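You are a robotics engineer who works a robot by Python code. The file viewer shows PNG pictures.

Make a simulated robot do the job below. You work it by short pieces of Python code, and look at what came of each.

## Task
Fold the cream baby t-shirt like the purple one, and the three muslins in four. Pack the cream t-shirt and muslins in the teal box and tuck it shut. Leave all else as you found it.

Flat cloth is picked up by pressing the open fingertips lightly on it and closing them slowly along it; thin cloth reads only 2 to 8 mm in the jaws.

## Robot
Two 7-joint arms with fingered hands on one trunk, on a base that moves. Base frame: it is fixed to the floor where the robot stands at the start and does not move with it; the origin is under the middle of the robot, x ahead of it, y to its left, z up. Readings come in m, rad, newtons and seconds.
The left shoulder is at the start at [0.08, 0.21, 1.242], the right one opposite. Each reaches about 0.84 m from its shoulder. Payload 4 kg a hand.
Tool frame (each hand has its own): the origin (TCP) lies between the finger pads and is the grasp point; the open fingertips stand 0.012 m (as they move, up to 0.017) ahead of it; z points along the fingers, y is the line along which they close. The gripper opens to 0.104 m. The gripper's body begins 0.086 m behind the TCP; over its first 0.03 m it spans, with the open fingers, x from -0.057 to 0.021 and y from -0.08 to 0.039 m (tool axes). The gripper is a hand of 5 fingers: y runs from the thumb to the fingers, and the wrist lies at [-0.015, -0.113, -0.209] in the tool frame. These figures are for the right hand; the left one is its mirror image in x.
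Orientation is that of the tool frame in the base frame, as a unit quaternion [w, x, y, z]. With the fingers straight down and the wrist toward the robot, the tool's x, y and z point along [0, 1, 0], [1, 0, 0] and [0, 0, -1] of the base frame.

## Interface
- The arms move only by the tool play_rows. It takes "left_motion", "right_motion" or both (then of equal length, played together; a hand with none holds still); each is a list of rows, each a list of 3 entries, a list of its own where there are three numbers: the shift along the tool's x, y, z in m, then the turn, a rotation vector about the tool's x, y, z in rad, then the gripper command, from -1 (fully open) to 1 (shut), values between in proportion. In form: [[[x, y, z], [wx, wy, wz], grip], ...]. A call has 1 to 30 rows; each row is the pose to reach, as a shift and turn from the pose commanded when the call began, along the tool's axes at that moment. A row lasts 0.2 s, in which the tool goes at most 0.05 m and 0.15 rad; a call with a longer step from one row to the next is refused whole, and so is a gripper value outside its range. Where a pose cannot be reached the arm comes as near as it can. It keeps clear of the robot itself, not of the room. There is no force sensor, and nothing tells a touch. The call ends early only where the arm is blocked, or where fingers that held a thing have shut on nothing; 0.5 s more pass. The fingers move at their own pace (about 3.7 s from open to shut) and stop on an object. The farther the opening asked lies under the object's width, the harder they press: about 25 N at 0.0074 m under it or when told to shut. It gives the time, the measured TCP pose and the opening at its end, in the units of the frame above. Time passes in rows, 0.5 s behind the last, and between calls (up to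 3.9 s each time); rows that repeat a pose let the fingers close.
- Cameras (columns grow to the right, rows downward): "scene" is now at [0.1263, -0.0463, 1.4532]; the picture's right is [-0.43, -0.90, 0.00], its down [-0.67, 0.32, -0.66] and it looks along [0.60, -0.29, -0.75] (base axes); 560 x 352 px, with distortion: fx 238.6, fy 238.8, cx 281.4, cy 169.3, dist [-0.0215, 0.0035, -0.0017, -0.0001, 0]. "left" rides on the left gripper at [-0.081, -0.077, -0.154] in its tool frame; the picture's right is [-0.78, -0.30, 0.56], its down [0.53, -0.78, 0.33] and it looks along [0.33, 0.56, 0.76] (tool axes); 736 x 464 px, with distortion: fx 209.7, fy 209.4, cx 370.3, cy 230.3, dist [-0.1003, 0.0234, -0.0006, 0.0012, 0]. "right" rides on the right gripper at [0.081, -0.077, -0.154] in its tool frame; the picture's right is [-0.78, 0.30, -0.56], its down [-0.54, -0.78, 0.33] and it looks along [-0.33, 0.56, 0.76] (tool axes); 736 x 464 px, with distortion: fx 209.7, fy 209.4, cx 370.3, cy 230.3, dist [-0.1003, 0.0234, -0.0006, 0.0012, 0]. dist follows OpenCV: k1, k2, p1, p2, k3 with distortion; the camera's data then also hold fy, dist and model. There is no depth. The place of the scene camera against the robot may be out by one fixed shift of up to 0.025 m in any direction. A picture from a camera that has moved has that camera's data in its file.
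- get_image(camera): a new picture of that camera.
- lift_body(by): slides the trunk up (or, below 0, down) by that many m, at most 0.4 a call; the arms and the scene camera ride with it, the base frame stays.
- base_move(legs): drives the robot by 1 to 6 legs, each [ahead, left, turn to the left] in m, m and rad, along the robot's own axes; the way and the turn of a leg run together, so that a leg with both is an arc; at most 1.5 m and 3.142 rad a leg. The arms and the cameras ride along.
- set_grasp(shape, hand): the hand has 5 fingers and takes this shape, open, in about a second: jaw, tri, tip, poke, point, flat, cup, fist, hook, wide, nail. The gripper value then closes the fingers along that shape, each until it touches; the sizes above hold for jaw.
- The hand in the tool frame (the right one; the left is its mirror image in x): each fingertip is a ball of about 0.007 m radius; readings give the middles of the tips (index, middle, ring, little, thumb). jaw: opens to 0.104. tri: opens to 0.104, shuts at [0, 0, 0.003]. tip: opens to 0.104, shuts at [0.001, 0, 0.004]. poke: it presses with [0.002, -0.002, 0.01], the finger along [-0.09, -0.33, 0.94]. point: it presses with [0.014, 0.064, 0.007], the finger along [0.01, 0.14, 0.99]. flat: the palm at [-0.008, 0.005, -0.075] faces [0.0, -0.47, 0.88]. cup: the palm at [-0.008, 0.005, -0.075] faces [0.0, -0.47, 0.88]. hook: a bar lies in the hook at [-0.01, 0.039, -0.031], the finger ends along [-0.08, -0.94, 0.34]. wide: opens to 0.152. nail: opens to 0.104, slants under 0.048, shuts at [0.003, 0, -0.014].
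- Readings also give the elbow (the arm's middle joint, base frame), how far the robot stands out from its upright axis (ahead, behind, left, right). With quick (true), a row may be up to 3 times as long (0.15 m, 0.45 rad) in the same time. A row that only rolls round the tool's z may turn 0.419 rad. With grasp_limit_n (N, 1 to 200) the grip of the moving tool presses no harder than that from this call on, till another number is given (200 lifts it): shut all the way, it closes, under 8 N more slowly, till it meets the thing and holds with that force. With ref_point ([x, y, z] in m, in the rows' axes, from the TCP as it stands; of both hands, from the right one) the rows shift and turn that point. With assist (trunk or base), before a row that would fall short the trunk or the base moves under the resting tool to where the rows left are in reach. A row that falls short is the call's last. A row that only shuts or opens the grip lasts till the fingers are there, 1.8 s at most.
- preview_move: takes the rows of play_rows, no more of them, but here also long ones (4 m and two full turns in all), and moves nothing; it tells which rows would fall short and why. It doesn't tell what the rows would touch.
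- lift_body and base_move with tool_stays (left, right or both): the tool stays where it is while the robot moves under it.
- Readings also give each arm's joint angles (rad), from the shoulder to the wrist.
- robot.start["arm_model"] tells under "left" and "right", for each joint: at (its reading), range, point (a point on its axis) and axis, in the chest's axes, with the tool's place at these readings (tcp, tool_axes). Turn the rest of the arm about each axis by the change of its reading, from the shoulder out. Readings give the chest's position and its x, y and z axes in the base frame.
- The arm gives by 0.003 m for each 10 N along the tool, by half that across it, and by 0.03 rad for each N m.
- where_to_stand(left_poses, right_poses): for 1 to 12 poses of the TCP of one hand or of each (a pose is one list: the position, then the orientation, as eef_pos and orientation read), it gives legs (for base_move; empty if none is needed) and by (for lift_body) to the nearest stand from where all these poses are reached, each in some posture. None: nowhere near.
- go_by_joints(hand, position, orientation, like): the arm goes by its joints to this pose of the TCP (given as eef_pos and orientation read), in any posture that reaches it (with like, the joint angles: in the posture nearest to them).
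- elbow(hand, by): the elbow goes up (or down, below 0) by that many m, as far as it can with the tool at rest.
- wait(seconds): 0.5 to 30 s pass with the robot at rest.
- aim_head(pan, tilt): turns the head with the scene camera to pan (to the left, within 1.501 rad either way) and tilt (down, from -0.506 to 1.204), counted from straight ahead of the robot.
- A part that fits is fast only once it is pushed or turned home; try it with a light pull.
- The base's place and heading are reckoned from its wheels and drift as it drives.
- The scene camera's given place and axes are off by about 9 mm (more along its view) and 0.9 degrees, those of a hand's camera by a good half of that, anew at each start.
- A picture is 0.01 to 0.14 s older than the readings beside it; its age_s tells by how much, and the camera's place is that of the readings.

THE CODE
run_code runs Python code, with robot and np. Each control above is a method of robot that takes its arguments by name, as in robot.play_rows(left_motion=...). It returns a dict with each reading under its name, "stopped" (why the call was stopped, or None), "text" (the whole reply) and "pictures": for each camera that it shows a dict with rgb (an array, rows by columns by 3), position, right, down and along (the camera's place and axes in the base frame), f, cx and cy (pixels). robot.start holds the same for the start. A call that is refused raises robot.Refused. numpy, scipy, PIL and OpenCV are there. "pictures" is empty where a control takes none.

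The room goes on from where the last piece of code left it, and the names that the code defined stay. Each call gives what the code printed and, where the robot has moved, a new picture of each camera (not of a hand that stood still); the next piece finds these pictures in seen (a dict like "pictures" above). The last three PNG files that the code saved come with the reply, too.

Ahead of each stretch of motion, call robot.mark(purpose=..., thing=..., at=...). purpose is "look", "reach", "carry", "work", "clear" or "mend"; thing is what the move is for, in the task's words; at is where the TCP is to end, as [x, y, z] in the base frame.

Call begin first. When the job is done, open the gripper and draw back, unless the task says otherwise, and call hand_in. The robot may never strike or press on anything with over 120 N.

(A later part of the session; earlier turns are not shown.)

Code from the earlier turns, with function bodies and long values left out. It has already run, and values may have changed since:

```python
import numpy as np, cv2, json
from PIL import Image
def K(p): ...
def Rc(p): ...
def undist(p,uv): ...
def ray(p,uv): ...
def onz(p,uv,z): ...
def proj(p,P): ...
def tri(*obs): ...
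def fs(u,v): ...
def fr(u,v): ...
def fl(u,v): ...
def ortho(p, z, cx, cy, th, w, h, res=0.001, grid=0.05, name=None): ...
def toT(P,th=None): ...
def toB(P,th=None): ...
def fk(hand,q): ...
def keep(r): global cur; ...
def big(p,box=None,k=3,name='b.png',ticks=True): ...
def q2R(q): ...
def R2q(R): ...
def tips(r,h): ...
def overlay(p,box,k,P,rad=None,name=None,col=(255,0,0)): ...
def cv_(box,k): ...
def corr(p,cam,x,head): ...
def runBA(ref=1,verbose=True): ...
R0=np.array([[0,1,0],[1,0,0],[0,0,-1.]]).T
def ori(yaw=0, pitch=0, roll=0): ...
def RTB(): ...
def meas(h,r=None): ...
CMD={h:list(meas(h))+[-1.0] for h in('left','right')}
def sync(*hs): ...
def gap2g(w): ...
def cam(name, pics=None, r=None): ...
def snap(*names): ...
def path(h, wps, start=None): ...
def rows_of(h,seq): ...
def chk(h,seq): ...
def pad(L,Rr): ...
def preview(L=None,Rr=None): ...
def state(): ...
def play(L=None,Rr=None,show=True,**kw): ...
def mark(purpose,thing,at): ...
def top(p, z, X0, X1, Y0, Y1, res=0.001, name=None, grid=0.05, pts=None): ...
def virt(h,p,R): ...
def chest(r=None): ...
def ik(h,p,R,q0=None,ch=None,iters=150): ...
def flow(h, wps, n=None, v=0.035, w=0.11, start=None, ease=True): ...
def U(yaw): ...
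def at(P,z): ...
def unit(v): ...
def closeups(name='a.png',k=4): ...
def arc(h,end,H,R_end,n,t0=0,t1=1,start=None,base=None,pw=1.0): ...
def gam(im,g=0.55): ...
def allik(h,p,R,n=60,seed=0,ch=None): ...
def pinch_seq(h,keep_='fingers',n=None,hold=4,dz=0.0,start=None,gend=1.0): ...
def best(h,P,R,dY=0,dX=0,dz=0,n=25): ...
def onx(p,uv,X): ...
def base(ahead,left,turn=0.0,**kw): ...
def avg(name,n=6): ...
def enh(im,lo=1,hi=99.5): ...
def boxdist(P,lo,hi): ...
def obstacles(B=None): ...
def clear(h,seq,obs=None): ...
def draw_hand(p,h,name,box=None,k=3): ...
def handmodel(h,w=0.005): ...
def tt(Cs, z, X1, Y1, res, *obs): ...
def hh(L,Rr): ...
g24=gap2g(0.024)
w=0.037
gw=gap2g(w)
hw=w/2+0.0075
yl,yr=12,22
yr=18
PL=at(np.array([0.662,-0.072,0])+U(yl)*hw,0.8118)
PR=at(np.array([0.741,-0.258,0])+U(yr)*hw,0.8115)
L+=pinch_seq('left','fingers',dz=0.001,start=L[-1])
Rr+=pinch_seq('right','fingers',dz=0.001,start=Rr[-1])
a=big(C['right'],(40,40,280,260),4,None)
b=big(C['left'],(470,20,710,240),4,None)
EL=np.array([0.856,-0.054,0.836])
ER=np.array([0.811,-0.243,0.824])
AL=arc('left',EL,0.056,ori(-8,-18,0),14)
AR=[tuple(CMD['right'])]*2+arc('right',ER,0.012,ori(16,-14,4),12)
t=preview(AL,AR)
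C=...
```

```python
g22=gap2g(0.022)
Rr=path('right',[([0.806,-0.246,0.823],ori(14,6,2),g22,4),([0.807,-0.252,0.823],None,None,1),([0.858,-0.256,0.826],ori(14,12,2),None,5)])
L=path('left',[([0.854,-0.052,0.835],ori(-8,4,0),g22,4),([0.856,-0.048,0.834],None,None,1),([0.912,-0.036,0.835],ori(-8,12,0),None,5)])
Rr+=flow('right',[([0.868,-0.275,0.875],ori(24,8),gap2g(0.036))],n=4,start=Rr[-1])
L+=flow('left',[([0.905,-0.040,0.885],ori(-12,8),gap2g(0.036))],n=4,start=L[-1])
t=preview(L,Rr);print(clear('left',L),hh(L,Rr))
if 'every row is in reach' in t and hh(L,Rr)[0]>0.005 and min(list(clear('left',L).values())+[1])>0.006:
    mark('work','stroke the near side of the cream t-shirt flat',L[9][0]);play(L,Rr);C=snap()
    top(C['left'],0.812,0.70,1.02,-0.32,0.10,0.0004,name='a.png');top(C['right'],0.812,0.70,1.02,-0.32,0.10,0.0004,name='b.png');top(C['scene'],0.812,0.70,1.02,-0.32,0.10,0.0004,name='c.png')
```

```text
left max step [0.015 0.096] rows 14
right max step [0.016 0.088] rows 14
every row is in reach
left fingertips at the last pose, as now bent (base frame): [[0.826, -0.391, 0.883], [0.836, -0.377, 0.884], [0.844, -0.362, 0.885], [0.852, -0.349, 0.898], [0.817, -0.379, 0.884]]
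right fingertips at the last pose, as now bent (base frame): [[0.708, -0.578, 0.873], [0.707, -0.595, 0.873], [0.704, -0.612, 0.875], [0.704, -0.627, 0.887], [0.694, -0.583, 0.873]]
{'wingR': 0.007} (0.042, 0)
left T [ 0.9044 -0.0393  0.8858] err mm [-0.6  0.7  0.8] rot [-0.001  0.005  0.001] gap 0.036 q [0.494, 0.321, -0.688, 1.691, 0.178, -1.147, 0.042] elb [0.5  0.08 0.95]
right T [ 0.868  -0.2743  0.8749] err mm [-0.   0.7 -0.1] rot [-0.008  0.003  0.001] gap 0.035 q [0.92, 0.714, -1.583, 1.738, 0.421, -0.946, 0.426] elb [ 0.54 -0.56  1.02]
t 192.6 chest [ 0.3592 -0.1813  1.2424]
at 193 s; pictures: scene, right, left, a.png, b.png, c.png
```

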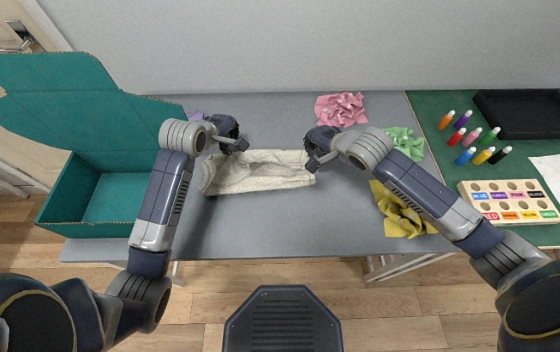

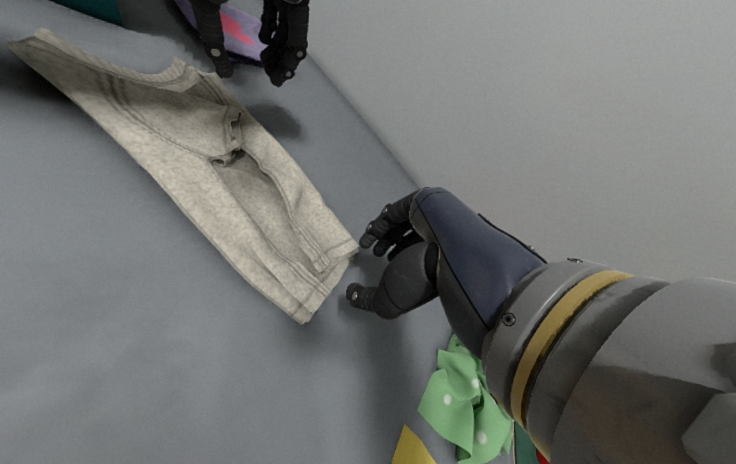

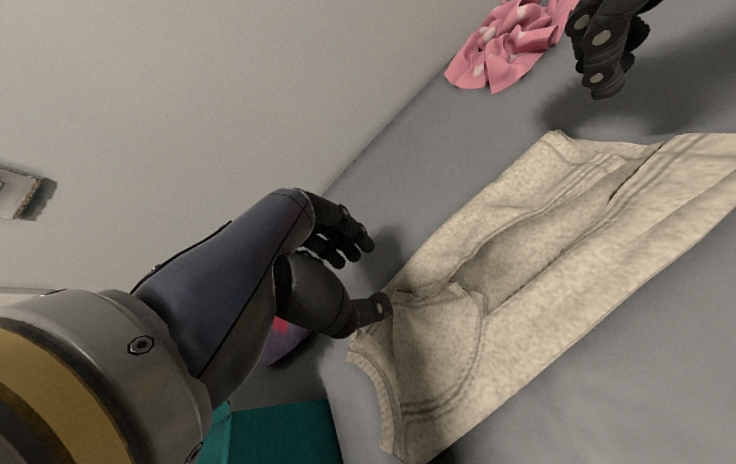

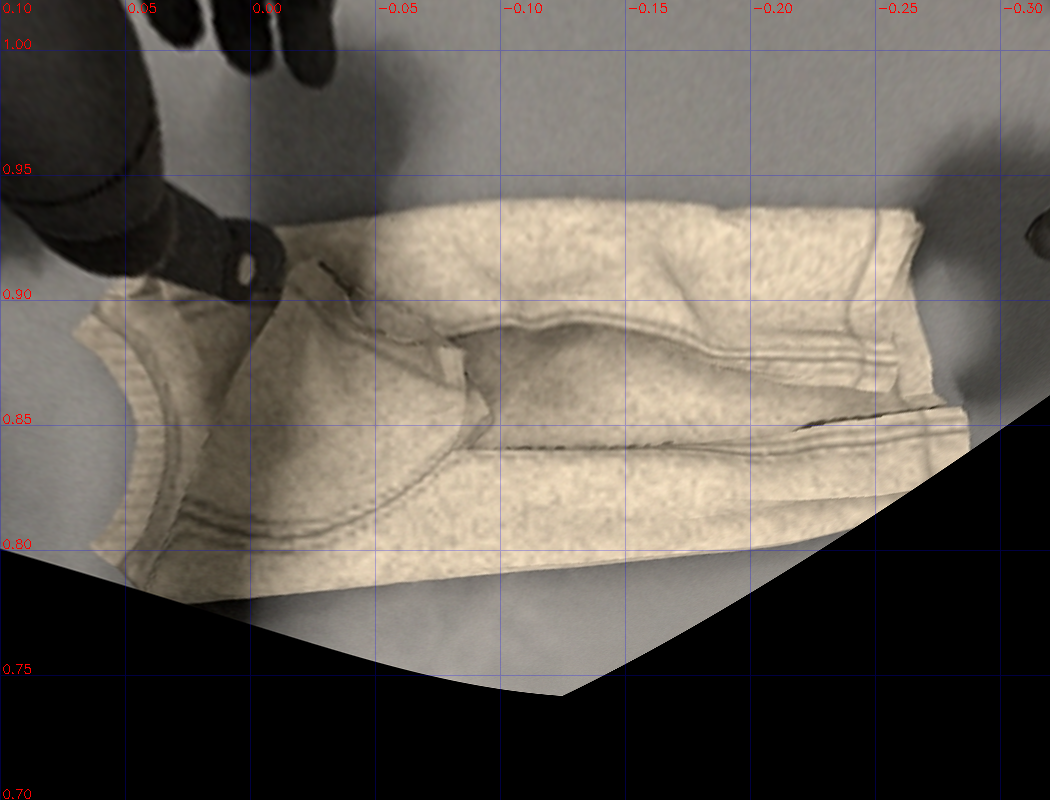

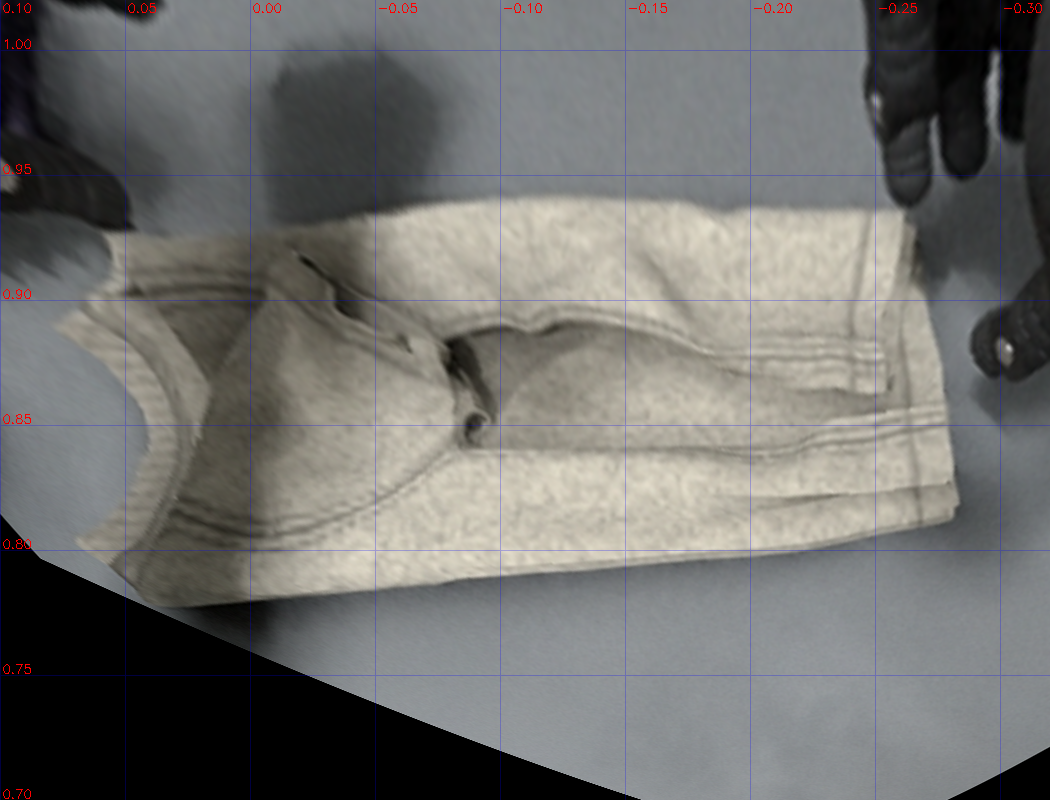

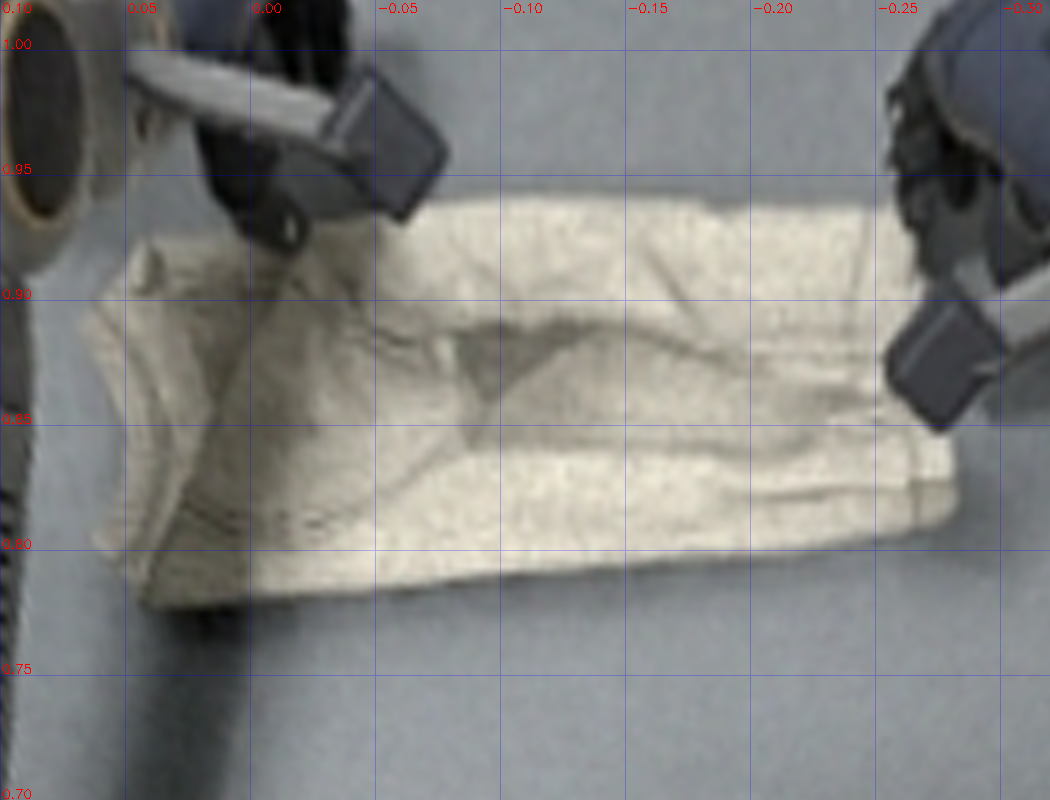

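```python
def clr(h,p,R,w=0.008,obs=None):
    obs=obs or obstacles();S=handmodel(h,w);P=np.array(p)+S[:,:3]@R.T
    return min(float((boxdist(P,lo,hi)-S[:,3]).min()) for lo,hi in obs.values())
HM={(h,w):handmodel(h,w) for h in('left','right') for w in(0.008,0.026)}
OB=[(np.array(lo),np.array(hi)) for lo,hi in obstacles().values()]
def pts_(h,p,R,w): S=HM[h,w];return np.array(p)+S[:,:3]@R.T,S[:,3]
def wallc(P,r): return min(float((boxdist(P,lo,hi)-r).min()) for lo,hi in OB)
def handc(A,ra,B,rb): return float((np.linalg.norm(A[:,None]-B[None],axis=2)-ra[:,None]-rb[None]).min())
import itertools
for z in(0.835,0.86):
 for X in(0.80,0.82):
  for d in(0.09,0.11,0.13):
    best_=[]
    for yaw,pit,rol in itertools.product(range(0,61,10),range(-20,31,10),range(-20,21,5)):
        A,ra=pts_('left',[X,0.254+d/2,z],ori(-yaw,pit,-rol),0.026);B,rb=pts_('right',[X,0.254-d/2,z],ori(yaw,pit,rol),0.026)
        c1=wallc(A,ra)
        if c1<-0.005: continue
        c2=handc(A,ra,B,rb);best_.append((round(min(c1,c2+0.003),3),round(c1,3),round(c2,3),yaw,pit,rol))
    print(z,X,d,sorted(best_)[::-1][:3])
```

```text
0.835 0.8 0.09 [(0.001, 0.001, 0.012, 30, 10, 0), (0.001, 0.001, 0.0, 40, 10, -5), (-0.0, 0.004, -0.003, 40, 10, -10)]
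0.835 0.8 0.11 [(0.006, 0.006, 0.013, 40, 10, -15), (0.003, 0.003, 0.006, 30, 10, -5), (0.002, 0.002, 0.017, 40, 10, -10)]
0.835 0.8 0.13 [(0.007, 0.007, 0.012, 60, 0, -20), (0.004, 0.004, 0.014, 40, 10, -20), (0.004, 0.004, 0.009, 50, 0, -20)]
0.835 0.82 0.09 [(-0.003, -0.003, -0.004, 40, 20, -20), (-0.01, -0.002, -0.013, 20, 20, -10), (-0.014, -0.002, -0.017, 20, 20, -15)]
0.835 0.82 0.11 [(-0.009, -0.002, -0.012, 20, 20, -15), (-0.01, 0.002, -0.013, 10, 20, -5), (-0.018, -0.003, -0.021, 0, 20, 5)]
0.835 0.82 0.13 [(-0.013, 0.004, -0.016, 10, 20, -10), (-0.02, -0.001, -0.023, 10, 20, -5), (-0.021, -0.002, -0.024, 20, 20, -15)]
0.86 0.8 0.09 [(0.011, 0.011, 0.009, 30, 20, -5), (0.008, 0.01, 0.005, 40, 20, -10), (0.008, 0.008, 0.019, 30, 20, 0)]
0.86 0.8 0.11 [(0.011, 0.011, 0.016, 40, 20, -20), (0.009, 0.009, 0.029, 30, 20, -5), (0.009, 0.009, 0.021, 40, 20, -15)]
0.86 0.8 0.13 [(0.01, 0.01, 0.025, 50, 10, -20), (0.009, 0.009, 0.014, 40, 10, -20), (0.007, 0.007, 0.036, 40, 20, -20)]
0.86 0.82 0.09 [(-0.002, -0.002, -0.0, 30, 30, -10), (-0.003, -0.003, -0.004, 40, 20, -20), (-0.004, -0.004, 0.005, 40, 30, -20)]
0.86 0.82 0.11 [(-0.003, -0.003, 0.016, 40, 20, -20), (-0.004, -0.002, -0.007, 30, 30, -15), (-0.004, -0.004, 0.014, 50, 20, -20)]
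0.86 0.82 0.13 [(-0.003, -0.003, 0.036, 40, 20, -20), (-0.004, -0.004, 0.034, 50, 20, -20), (-0.004, -0.004, -0.002, 30, 20, -15)]
at 193 s; pictures: none, as the robot has not moved
```

```python
from scipy.optimize import differential_evolution
HM.update({(h,0.018):handmodel(h,0.018) for h in('left','right')})
LO=np.array([o[0] for o in OB]);HI=np.array([o[1] for o in OB])
def wallc(P,r):
    d=np.maximum(np.maximum(LO[:,None]-P[None],P[None]-HI[:,None]),0);return float((np.linalg.norm(d,axis=2)-r[None]).min())
def orif(y,p,r):
    y,p,r=np.radians([y,-p,r]);cz,sz,cy,sy,cx,sx=np.cos(y),np.sin(y),np.cos(p),np.sin(p),np.cos(r),np.sin(r)
    return np.array([[cz,-sz,0],[sz,cz,0],[0,0,1]])@np.array([[cy,0,sy],[0,1,0],[-sy,0,cy]])@np.array([[1,0,0],[0,cx,-sx],[0,sx,cx]])@R0
def sc(pl,ol,pr,or_,w=0.018):
    A,ra=pts_('left',pl,orif(*ol),w);B,rb=pts_('right',pr,orif(*or_),w);return wallc(A,ra),wallc(B,rb),handc(A,ra,B,rb)
for X,d,z in((0.795,0.11,0.835),(0.795,0.13,0.835),(0.81,0.11,0.835),(0.81,0.12,0.855)):
    f=lambda v:-min(sc([X,0.254+v[6]+d/2,z],v[:3],[X,0.254+v[6]-d/2,z],v[3:6]))
    r_=differential_evolution(f,[(-45,15),(-20,30),(-20,20),(-15,45),(-20,30),(-20,20),(-.015,.015)],seed=1,maxiter=40,popsize=10,tol=1e-3,polish=False)
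    print('A',X,d,z,round(-r_.fun,4),r_.x.round(3))
for Y,d,z in((0.20,0.10,0.835),(0.21,0.09,0.835)):
    f=lambda v:-min(sc([0.76+v[6]-d/2,Y,z],v[:3],[0.76+v[6]+d/2,Y,z],v[3:6]))
    r_=differential_evolution(f,[(-100,-50),(-20,30),(-20,20),(50,100),(-25,30),(-20,20),(-.02,.02)],seed=1,maxiter=40,popsize=10,tol=1e-3,polish=False)
    print('B',Y,d,z,round(-r_.fun,4),r_.x.round(3))
```

```text
A 0.795 0.11 0.835 0.0127 [ -0.915  -9.402  -2.767  26.934   9.764 -19.464  -0.013]
A 0.795 0.13 0.835 0.0116 [-13.197   1.873   5.018  40.185   3.044 -19.847  -0.006]
A 0.81 0.11 0.835 0.0058 [ 0.361  0.346 -5.039  9.702 17.53  -9.64  -0.009]
A 0.81 0.12 0.855 0.0077 [-4.492 10.203 -0.21  19.93  18.524 -9.013 -0.007]
B 0.2 0.1 0.835 0.0155 [-81.77    7.321  -0.22   92.704 -20.249  -5.672  -0.01 ]
B 0.21 0.09 0.835 0.0166 [-79.06   -1.758   6.34   92.845 -23.938  -5.99   -0.006]
at 193 s; pictures: none, as the robot has not moved
```

```python
w=0.042;gw=gap2g(w);hw=w/2+0.0075
yr=92
PR=at(np.array([0.861,-0.285,0])+U(yr)*hw,0.8125)
Rr=flow('right',[(PR+[0,-0.004,0.035],ori(yr,6),gw),(PR,None,None)],n=14)
L=flow('left',[([0.78,-0.04,0.91],ori(-30,4),None),([0.665,0.01,0.93],ori(-60,0),gap2g(0.044))],n=14)
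t=preview(L,Rr);print(clear('left',L),hh(L,Rr))
if 'every row is in reach' in t and hh(L,Rr)[0]>0.005 and min(list(clear('left',L).values())+[1])>0.004:
    mark('reach','cream t-shirt, hem',PR);play(L,Rr);C=snap()
    big(C['right'],(260,160,460,360),4,'a.png');big(C['left'],(320,40,600,300),4,'b.png')
```

```text
left max step [0.023 0.081] rows 14
right max step [0.023 0.113] rows 14
every row is in reach
left fingertips at the last pose, as now bent (base frame): [[0.616, -0.269, 0.926], [0.633, -0.266, 0.926], [0.65, -0.264, 0.929], [0.665, -0.264, 0.942], [0.615, -0.217, 0.927]]
right fingertips at the last pose, as now bent (base frame): [[0.701, -0.538, 0.811], [0.717, -0.544, 0.811], [0.733, -0.549, 0.815], [0.747, -0.555, 0.827], [0.689, -0.588, 0.806]]
{'wingR': 0.011} (0.113, 0)
left T [0.6643 0.0109 0.9303] err mm [-0.7  0.9  0.3] rot [-0.     0.004  0.002] gap 0.0431 q [-1.159, -0.407, 1.414, 2.239, 1.018, -1.716, -0.829] elb [0.37 0.13 0.97]
right T [ 0.8598 -0.2559  0.8151] err mm [-0.2  0.6  2.6] rot [-0.002 -0.004  0.005] gap 0.0409 q [0.588, 0.974, -1.513, 1.049, 1.78, -1.072, -1.391] elb [ 0.63 -0.55  1.07]
t 198.9 chest [ 0.3578 -0.1808  1.2428]
at 199 s; pictures: scene, right, left, a.png, b.png
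```

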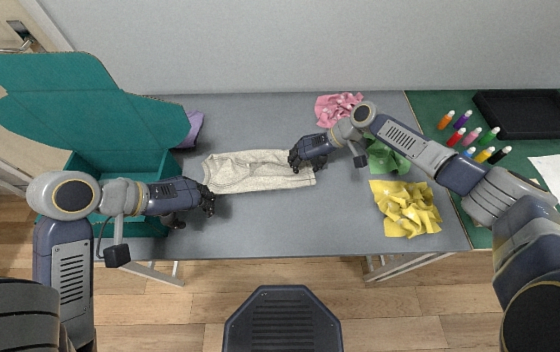

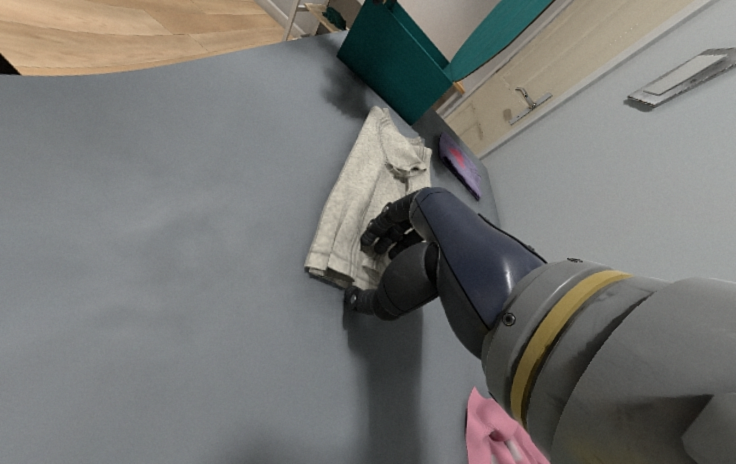

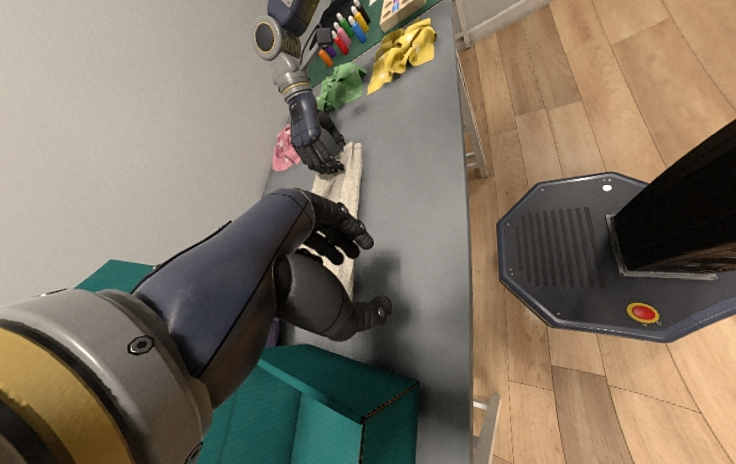

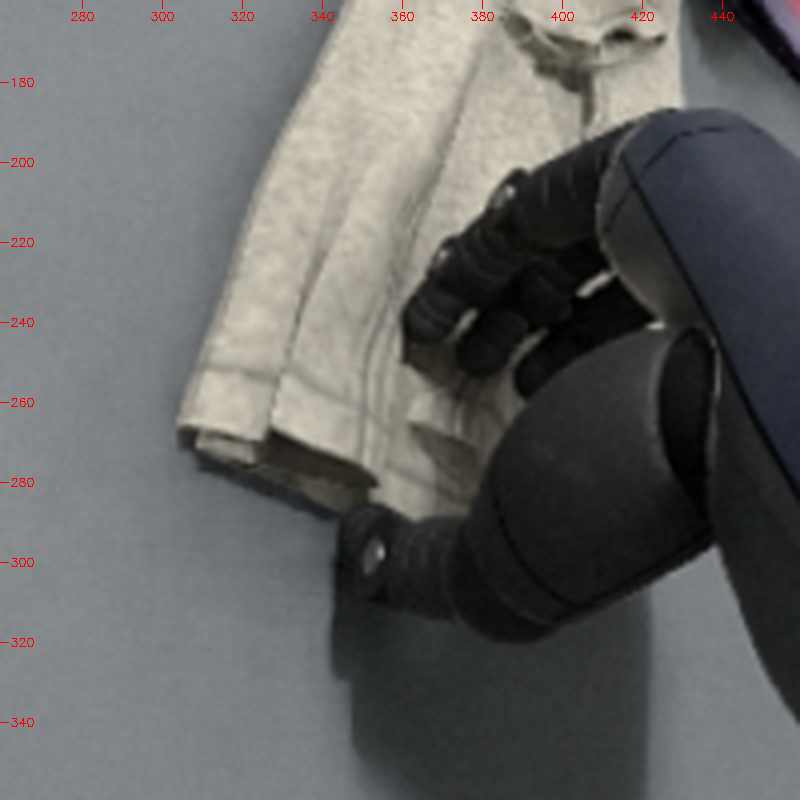

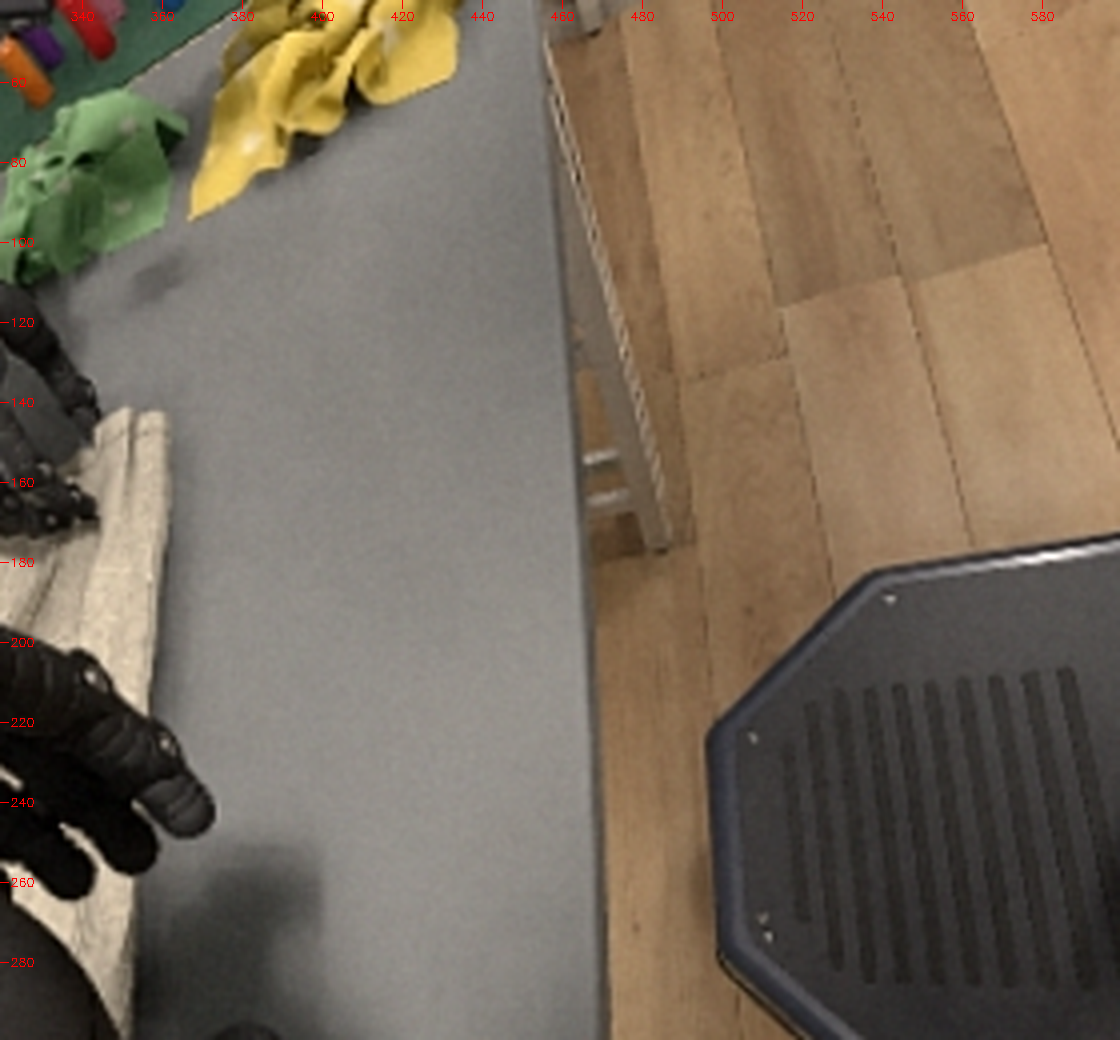

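```python
Rr=pinch_seq('right','fingers',dz=0.0008)
p=Rr[-1][0]
Rr+=flow('right',[([p[0]-0.003,p[1]-0.025,0.826],ori(91,8),None),([0.848,p[1]-0.092,0.830],ori(90,8),None)],n=6,start=Rr[-1])
t=preview(None,Rr)
if 'every row is in reach' in t:
    mark('work','draw the cream t-shirt straight by its hem',Rr[-1][0]);play(None,Rr,grasp_limit_n=8);C=snap()
    big(C['right'],(260,100,480,360),4,'a.png');top(C['scene'],0.812,0.70,1.02,-0.40,0.05,0.0004,name='c.png')
```

```text
right max step [0.019 0.023] rows 18
every row is in reach
right fingertips at the last pose, as now bent (base frame): [[0.664, -0.598, 0.829], [0.681, -0.604, 0.829], [0.696, -0.611, 0.833], [0.709, -0.616, 0.846], [0.649, -0.652, 0.822]]
left T [0.6647 0.0106 0.9302] err mm [-0.3  0.6  0.2] rot [0.002 0.004 0.002] gap 0.0431 q [-1.168, -0.405, 1.424, 2.243, 1.019, -1.721, -0.826] elb [0.37 0.13 0.97]
right T [ 0.8478 -0.3281  0.8296] err mm [-0.2  0.4 -0.4] rot [ 0.    -0.003 -0.001] gap 0.009 q [0.817, 0.97, -1.515, 1.131, 1.796, -1.18, -1.47] elb [ 0.59 -0.59  1.07]
t 203.0 chest [ 0.3587 -0.1812  1.2415]
at 203 s; pictures: scene, right, a.png, c.png
```

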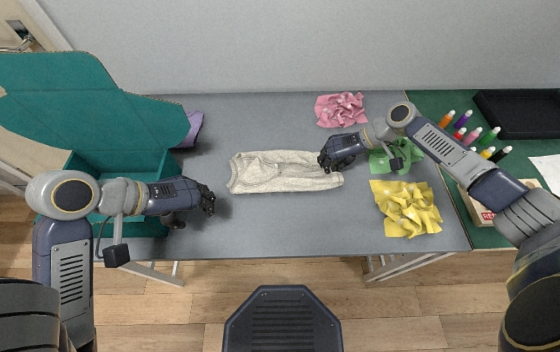

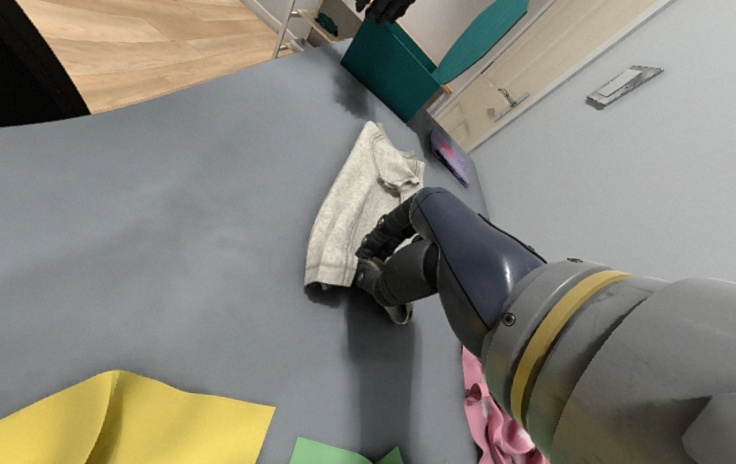

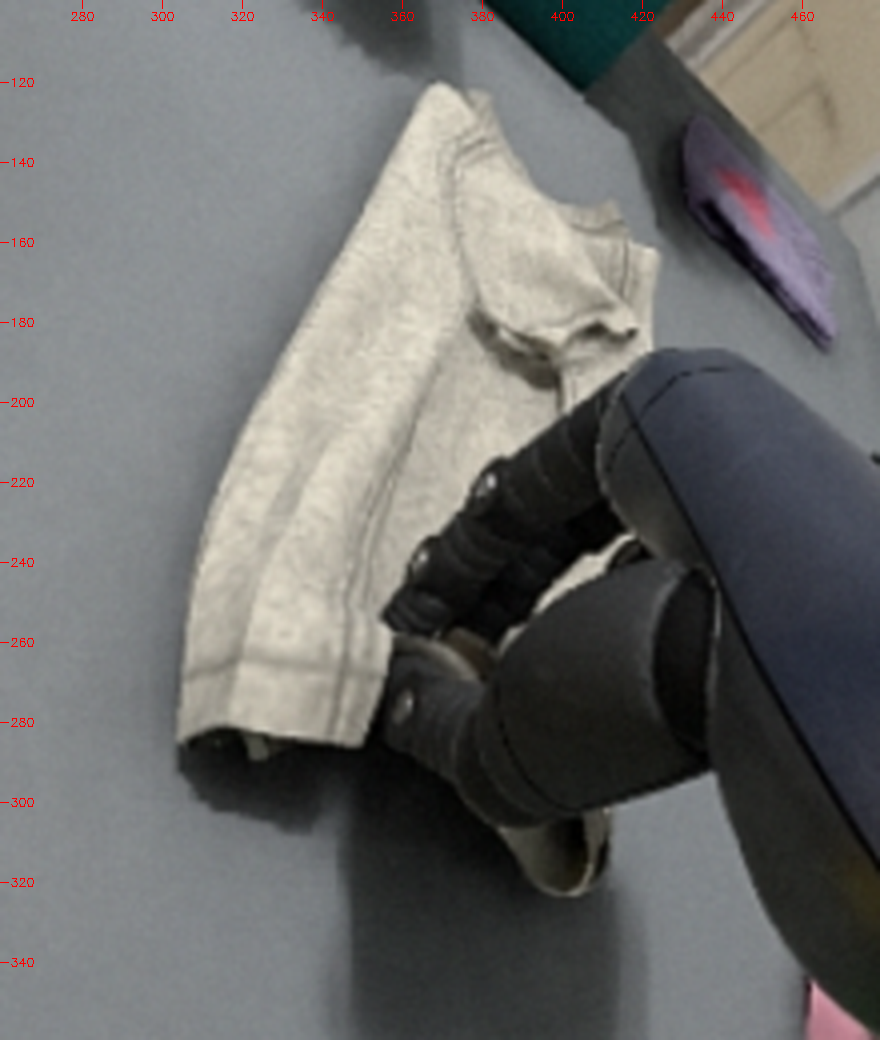

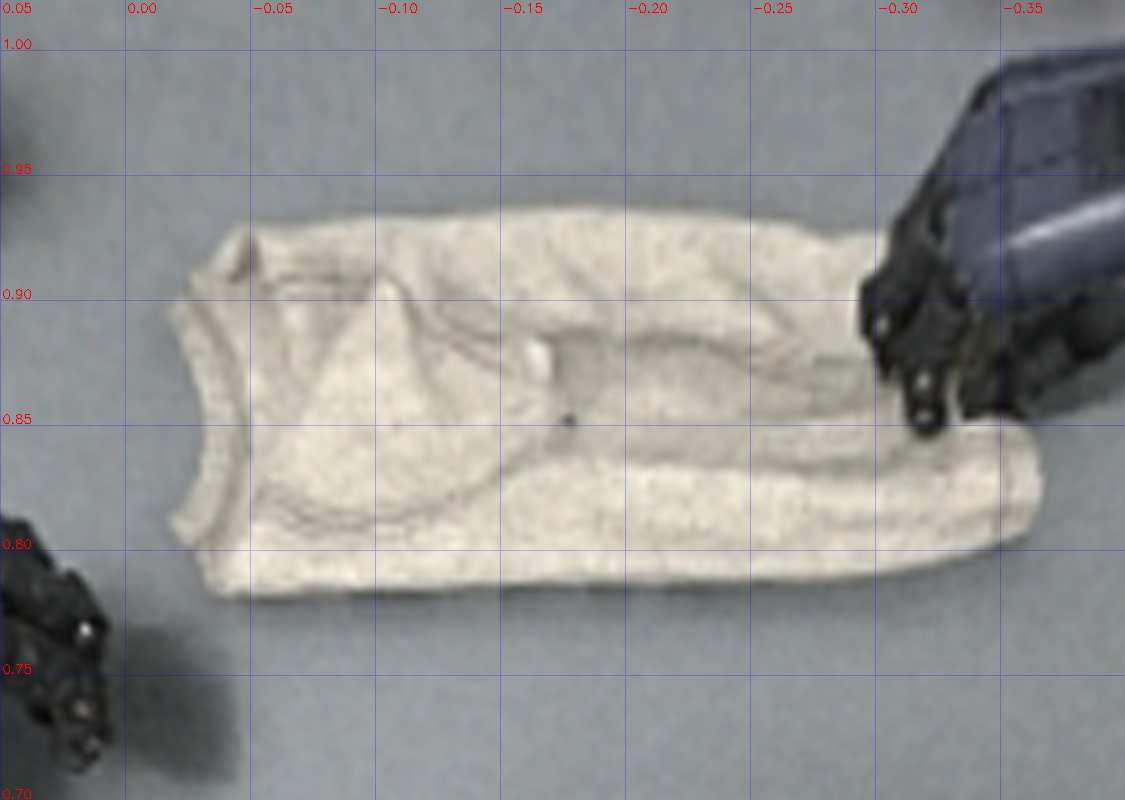

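```python
ER=np.array([0.843,-0.072,0.846])
AR=arc('right',ER,0.098,ori(90,-20),16)
t=preview(None,AR);print(hh(None,AR))
if 'every row is in reach' in t and hh(None,AR)[0]>0.005:
    mark('work','fold the cream t-shirt in half',ER);play(None,AR);C=snap()
    big(C['right'],(160,100,560,464),3,'a.png');big(C['left'],(220,100,420,340),4,'b.png');top(C['scene'],0.815,0.70,1.02,-0.40,0.05,0.0004,name='c.png')
```

```text
right max step [0.03  0.037] rows 16
every row is in reach
right fingertips at the last pose, as now bent (base frame): [[0.749, -0.378, 0.84], [0.766, -0.383, 0.84], [0.781, -0.392, 0.844], [0.797, -0.392, 0.855], [0.75, -0.394, 0.848]]
(0.074, 15)
left T [0.6648 0.0117 0.93  ] err mm [-0.2  1.7  0. ] rot [-0.     0.002  0.002] gap 0.0431 q [-1.164, -0.405, 1.422, 2.243, 1.019, -1.721, -0.827] elb [0.37 0.13 0.97]
right T [ 0.8433 -0.0715  0.8465] err mm [0.3 0.5 0.5] rot [-0.001 -0.001 -0.001] gap 0.0074 q [-0.161, 1.26, -1.621, 0.838, 1.541, -1.075, -0.613] elb [ 0.72 -0.37  1.15]
t 207.2 chest [ 0.3591 -0.1797  1.2417]
at 207 s; pictures: scene, right, a.png, b.png, c.png
```

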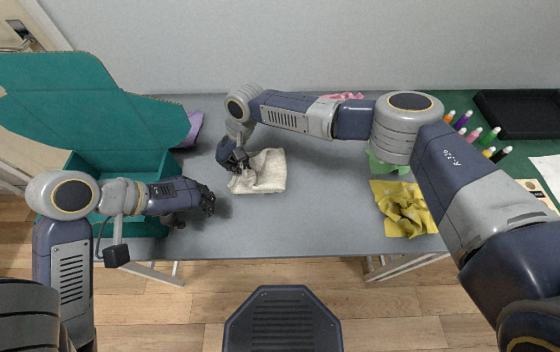

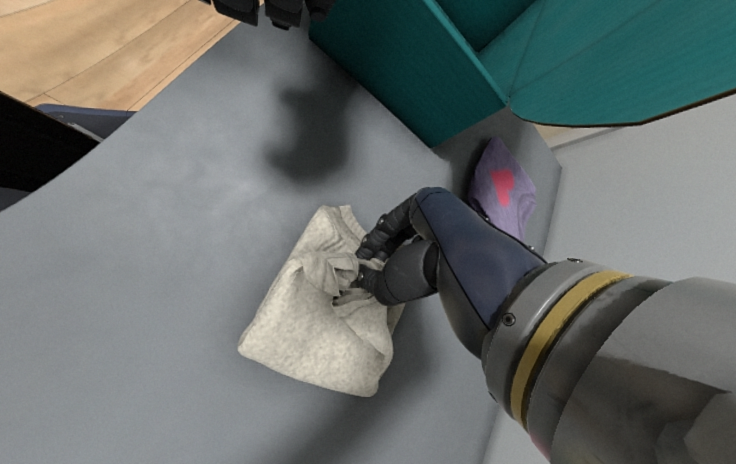

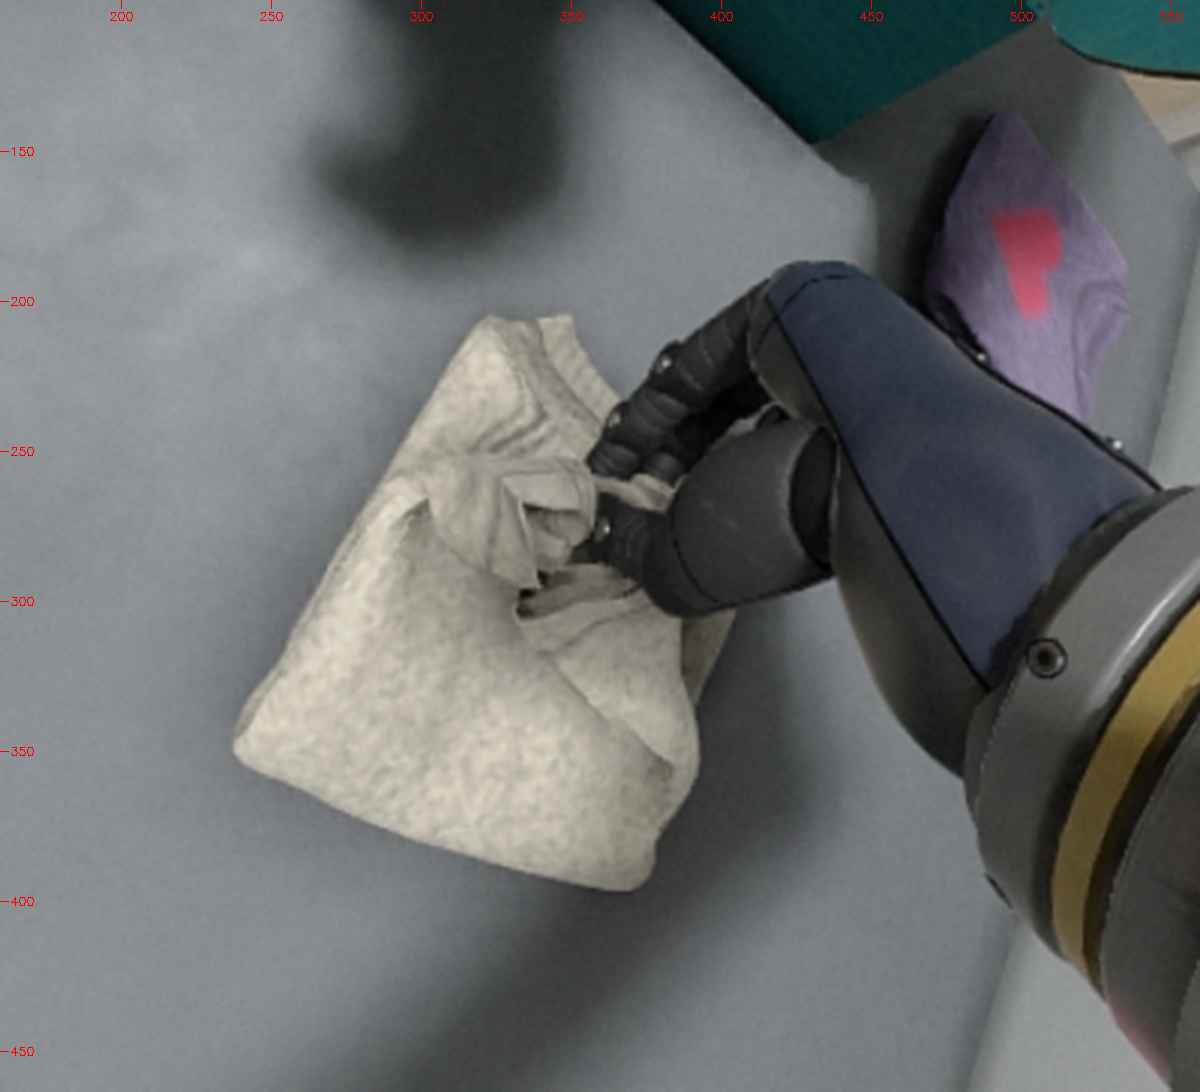

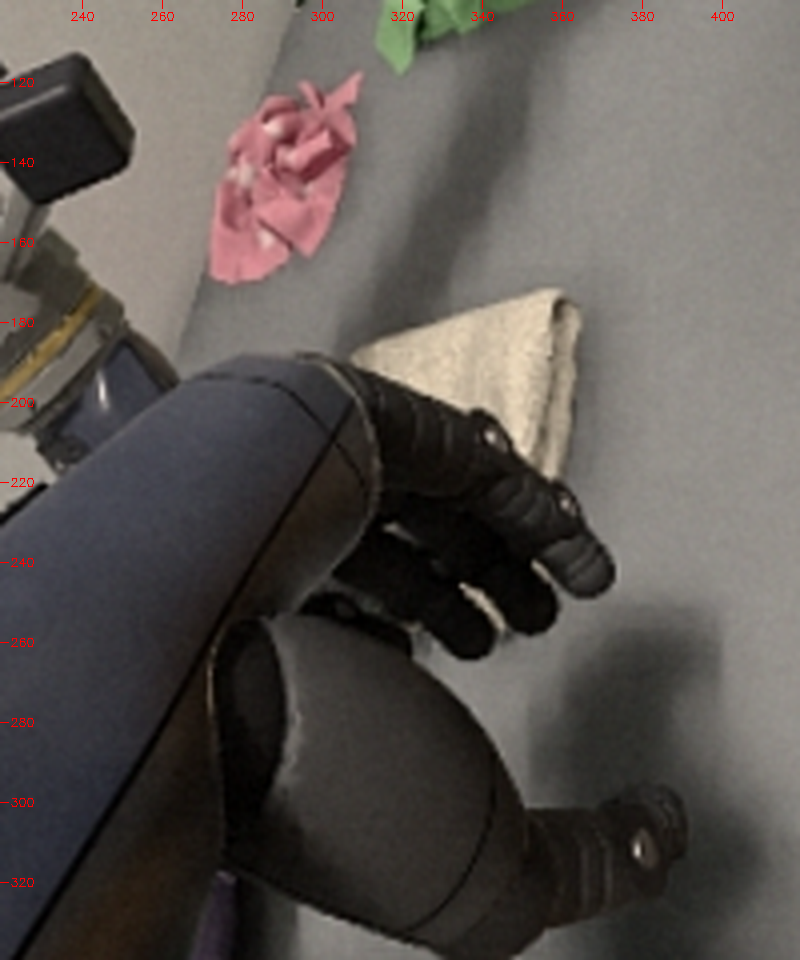

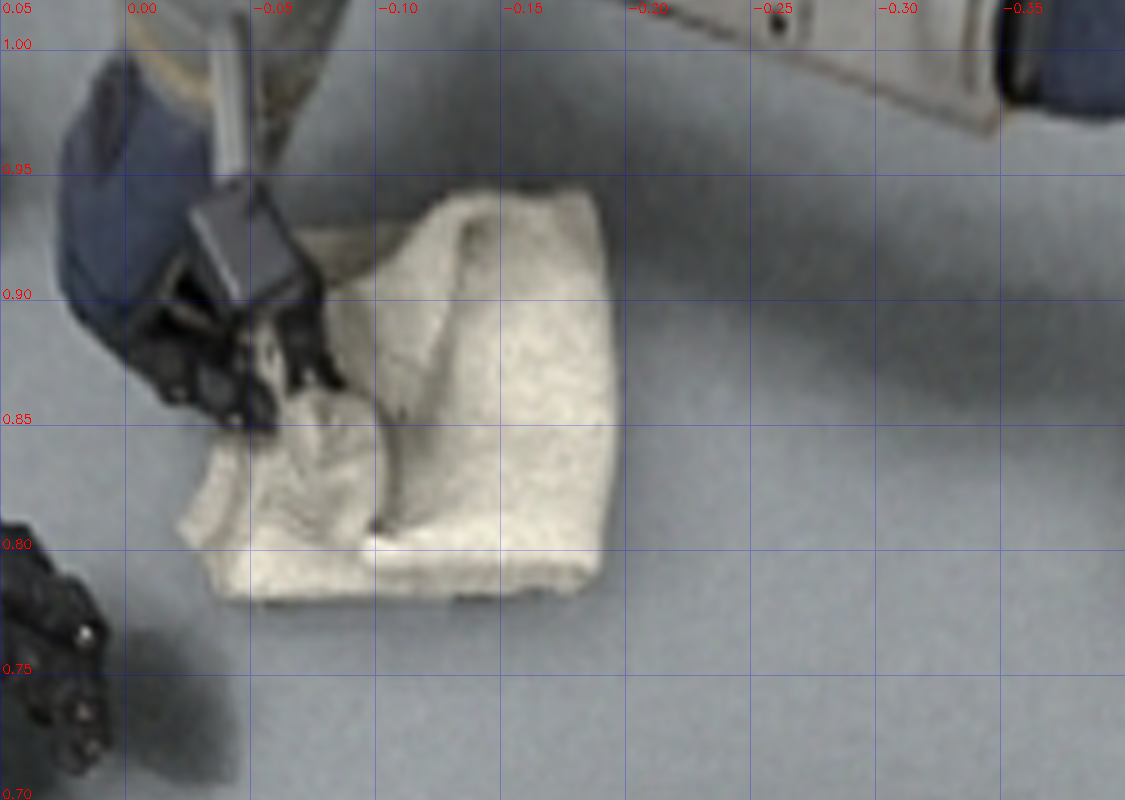

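```python
g26=gap2g(0.028)
Rr=path('right',[([0.843,-0.078,0.842],None,None,2),([0.843,-0.082,0.845],ori(90,4),g26,5),([0.842,-0.017,0.842],ori(90,12),None,6)])
Rr+=flow('right',[([0.842,-0.016,0.875],ori(88,8),None),([0.86,-0.05,0.90],ori(84,2),gap2g(0.044))],n=5,start=Rr[-1])
t=preview(None,Rr);print(hh(None,Rr),clear('right',Rr))
if 'every row is in reach' in t and hh(None,Rr)[0]>0.005:
    mark('work','stroke the hem of the cream t-shirt flat',Rr[12][0]);play(None,Rr);C=snap()
    big(C['right'],(160,100,560,464),3,'a.png');top(C['right'],0.815,0.74,0.98,-0.24,0.02,0.0003,name='b.png',grid=0.02);top(C['scene'],0.815,0.70,1.02,-0.40,0.05,0.0004,name='c.png')
```

```text
right max step [0.019 0.084] rows 18
every row is in reach
right fingertips at the last pose, as now bent (base frame): [[0.775, -0.364, 0.897], [0.791, -0.369, 0.897], [0.804, -0.382, 0.9], [0.817, -0.387, 0.912], [0.772, -0.379, 0.899]]
(0.076, 0) {'wingR': 0.012}
left T [0.6647 0.0114 0.9301] err mm [-0.3  1.4  0.1] rot [-0.     0.004  0.004] gap 0.0431 q [-1.168, -0.405, 1.426, 2.243, 1.019, -1.723, -0.826] elb [0.37 0.13 0.97]
right T [ 0.8604 -0.0503  0.9001] err mm [ 0.4 -0.3  0.1] rot [-0.004 -0.    -0.004] gap 0.0446 q [0.07, 1.213, -1.508, 1.061, 1.62, -0.862, -0.646] elb [ 0.71 -0.43  1.14]
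t 211.5 chest [ 0.3591 -0.18    1.2413]
at 211 s; pictures: scene, right, a.png, b.png, c.png
```

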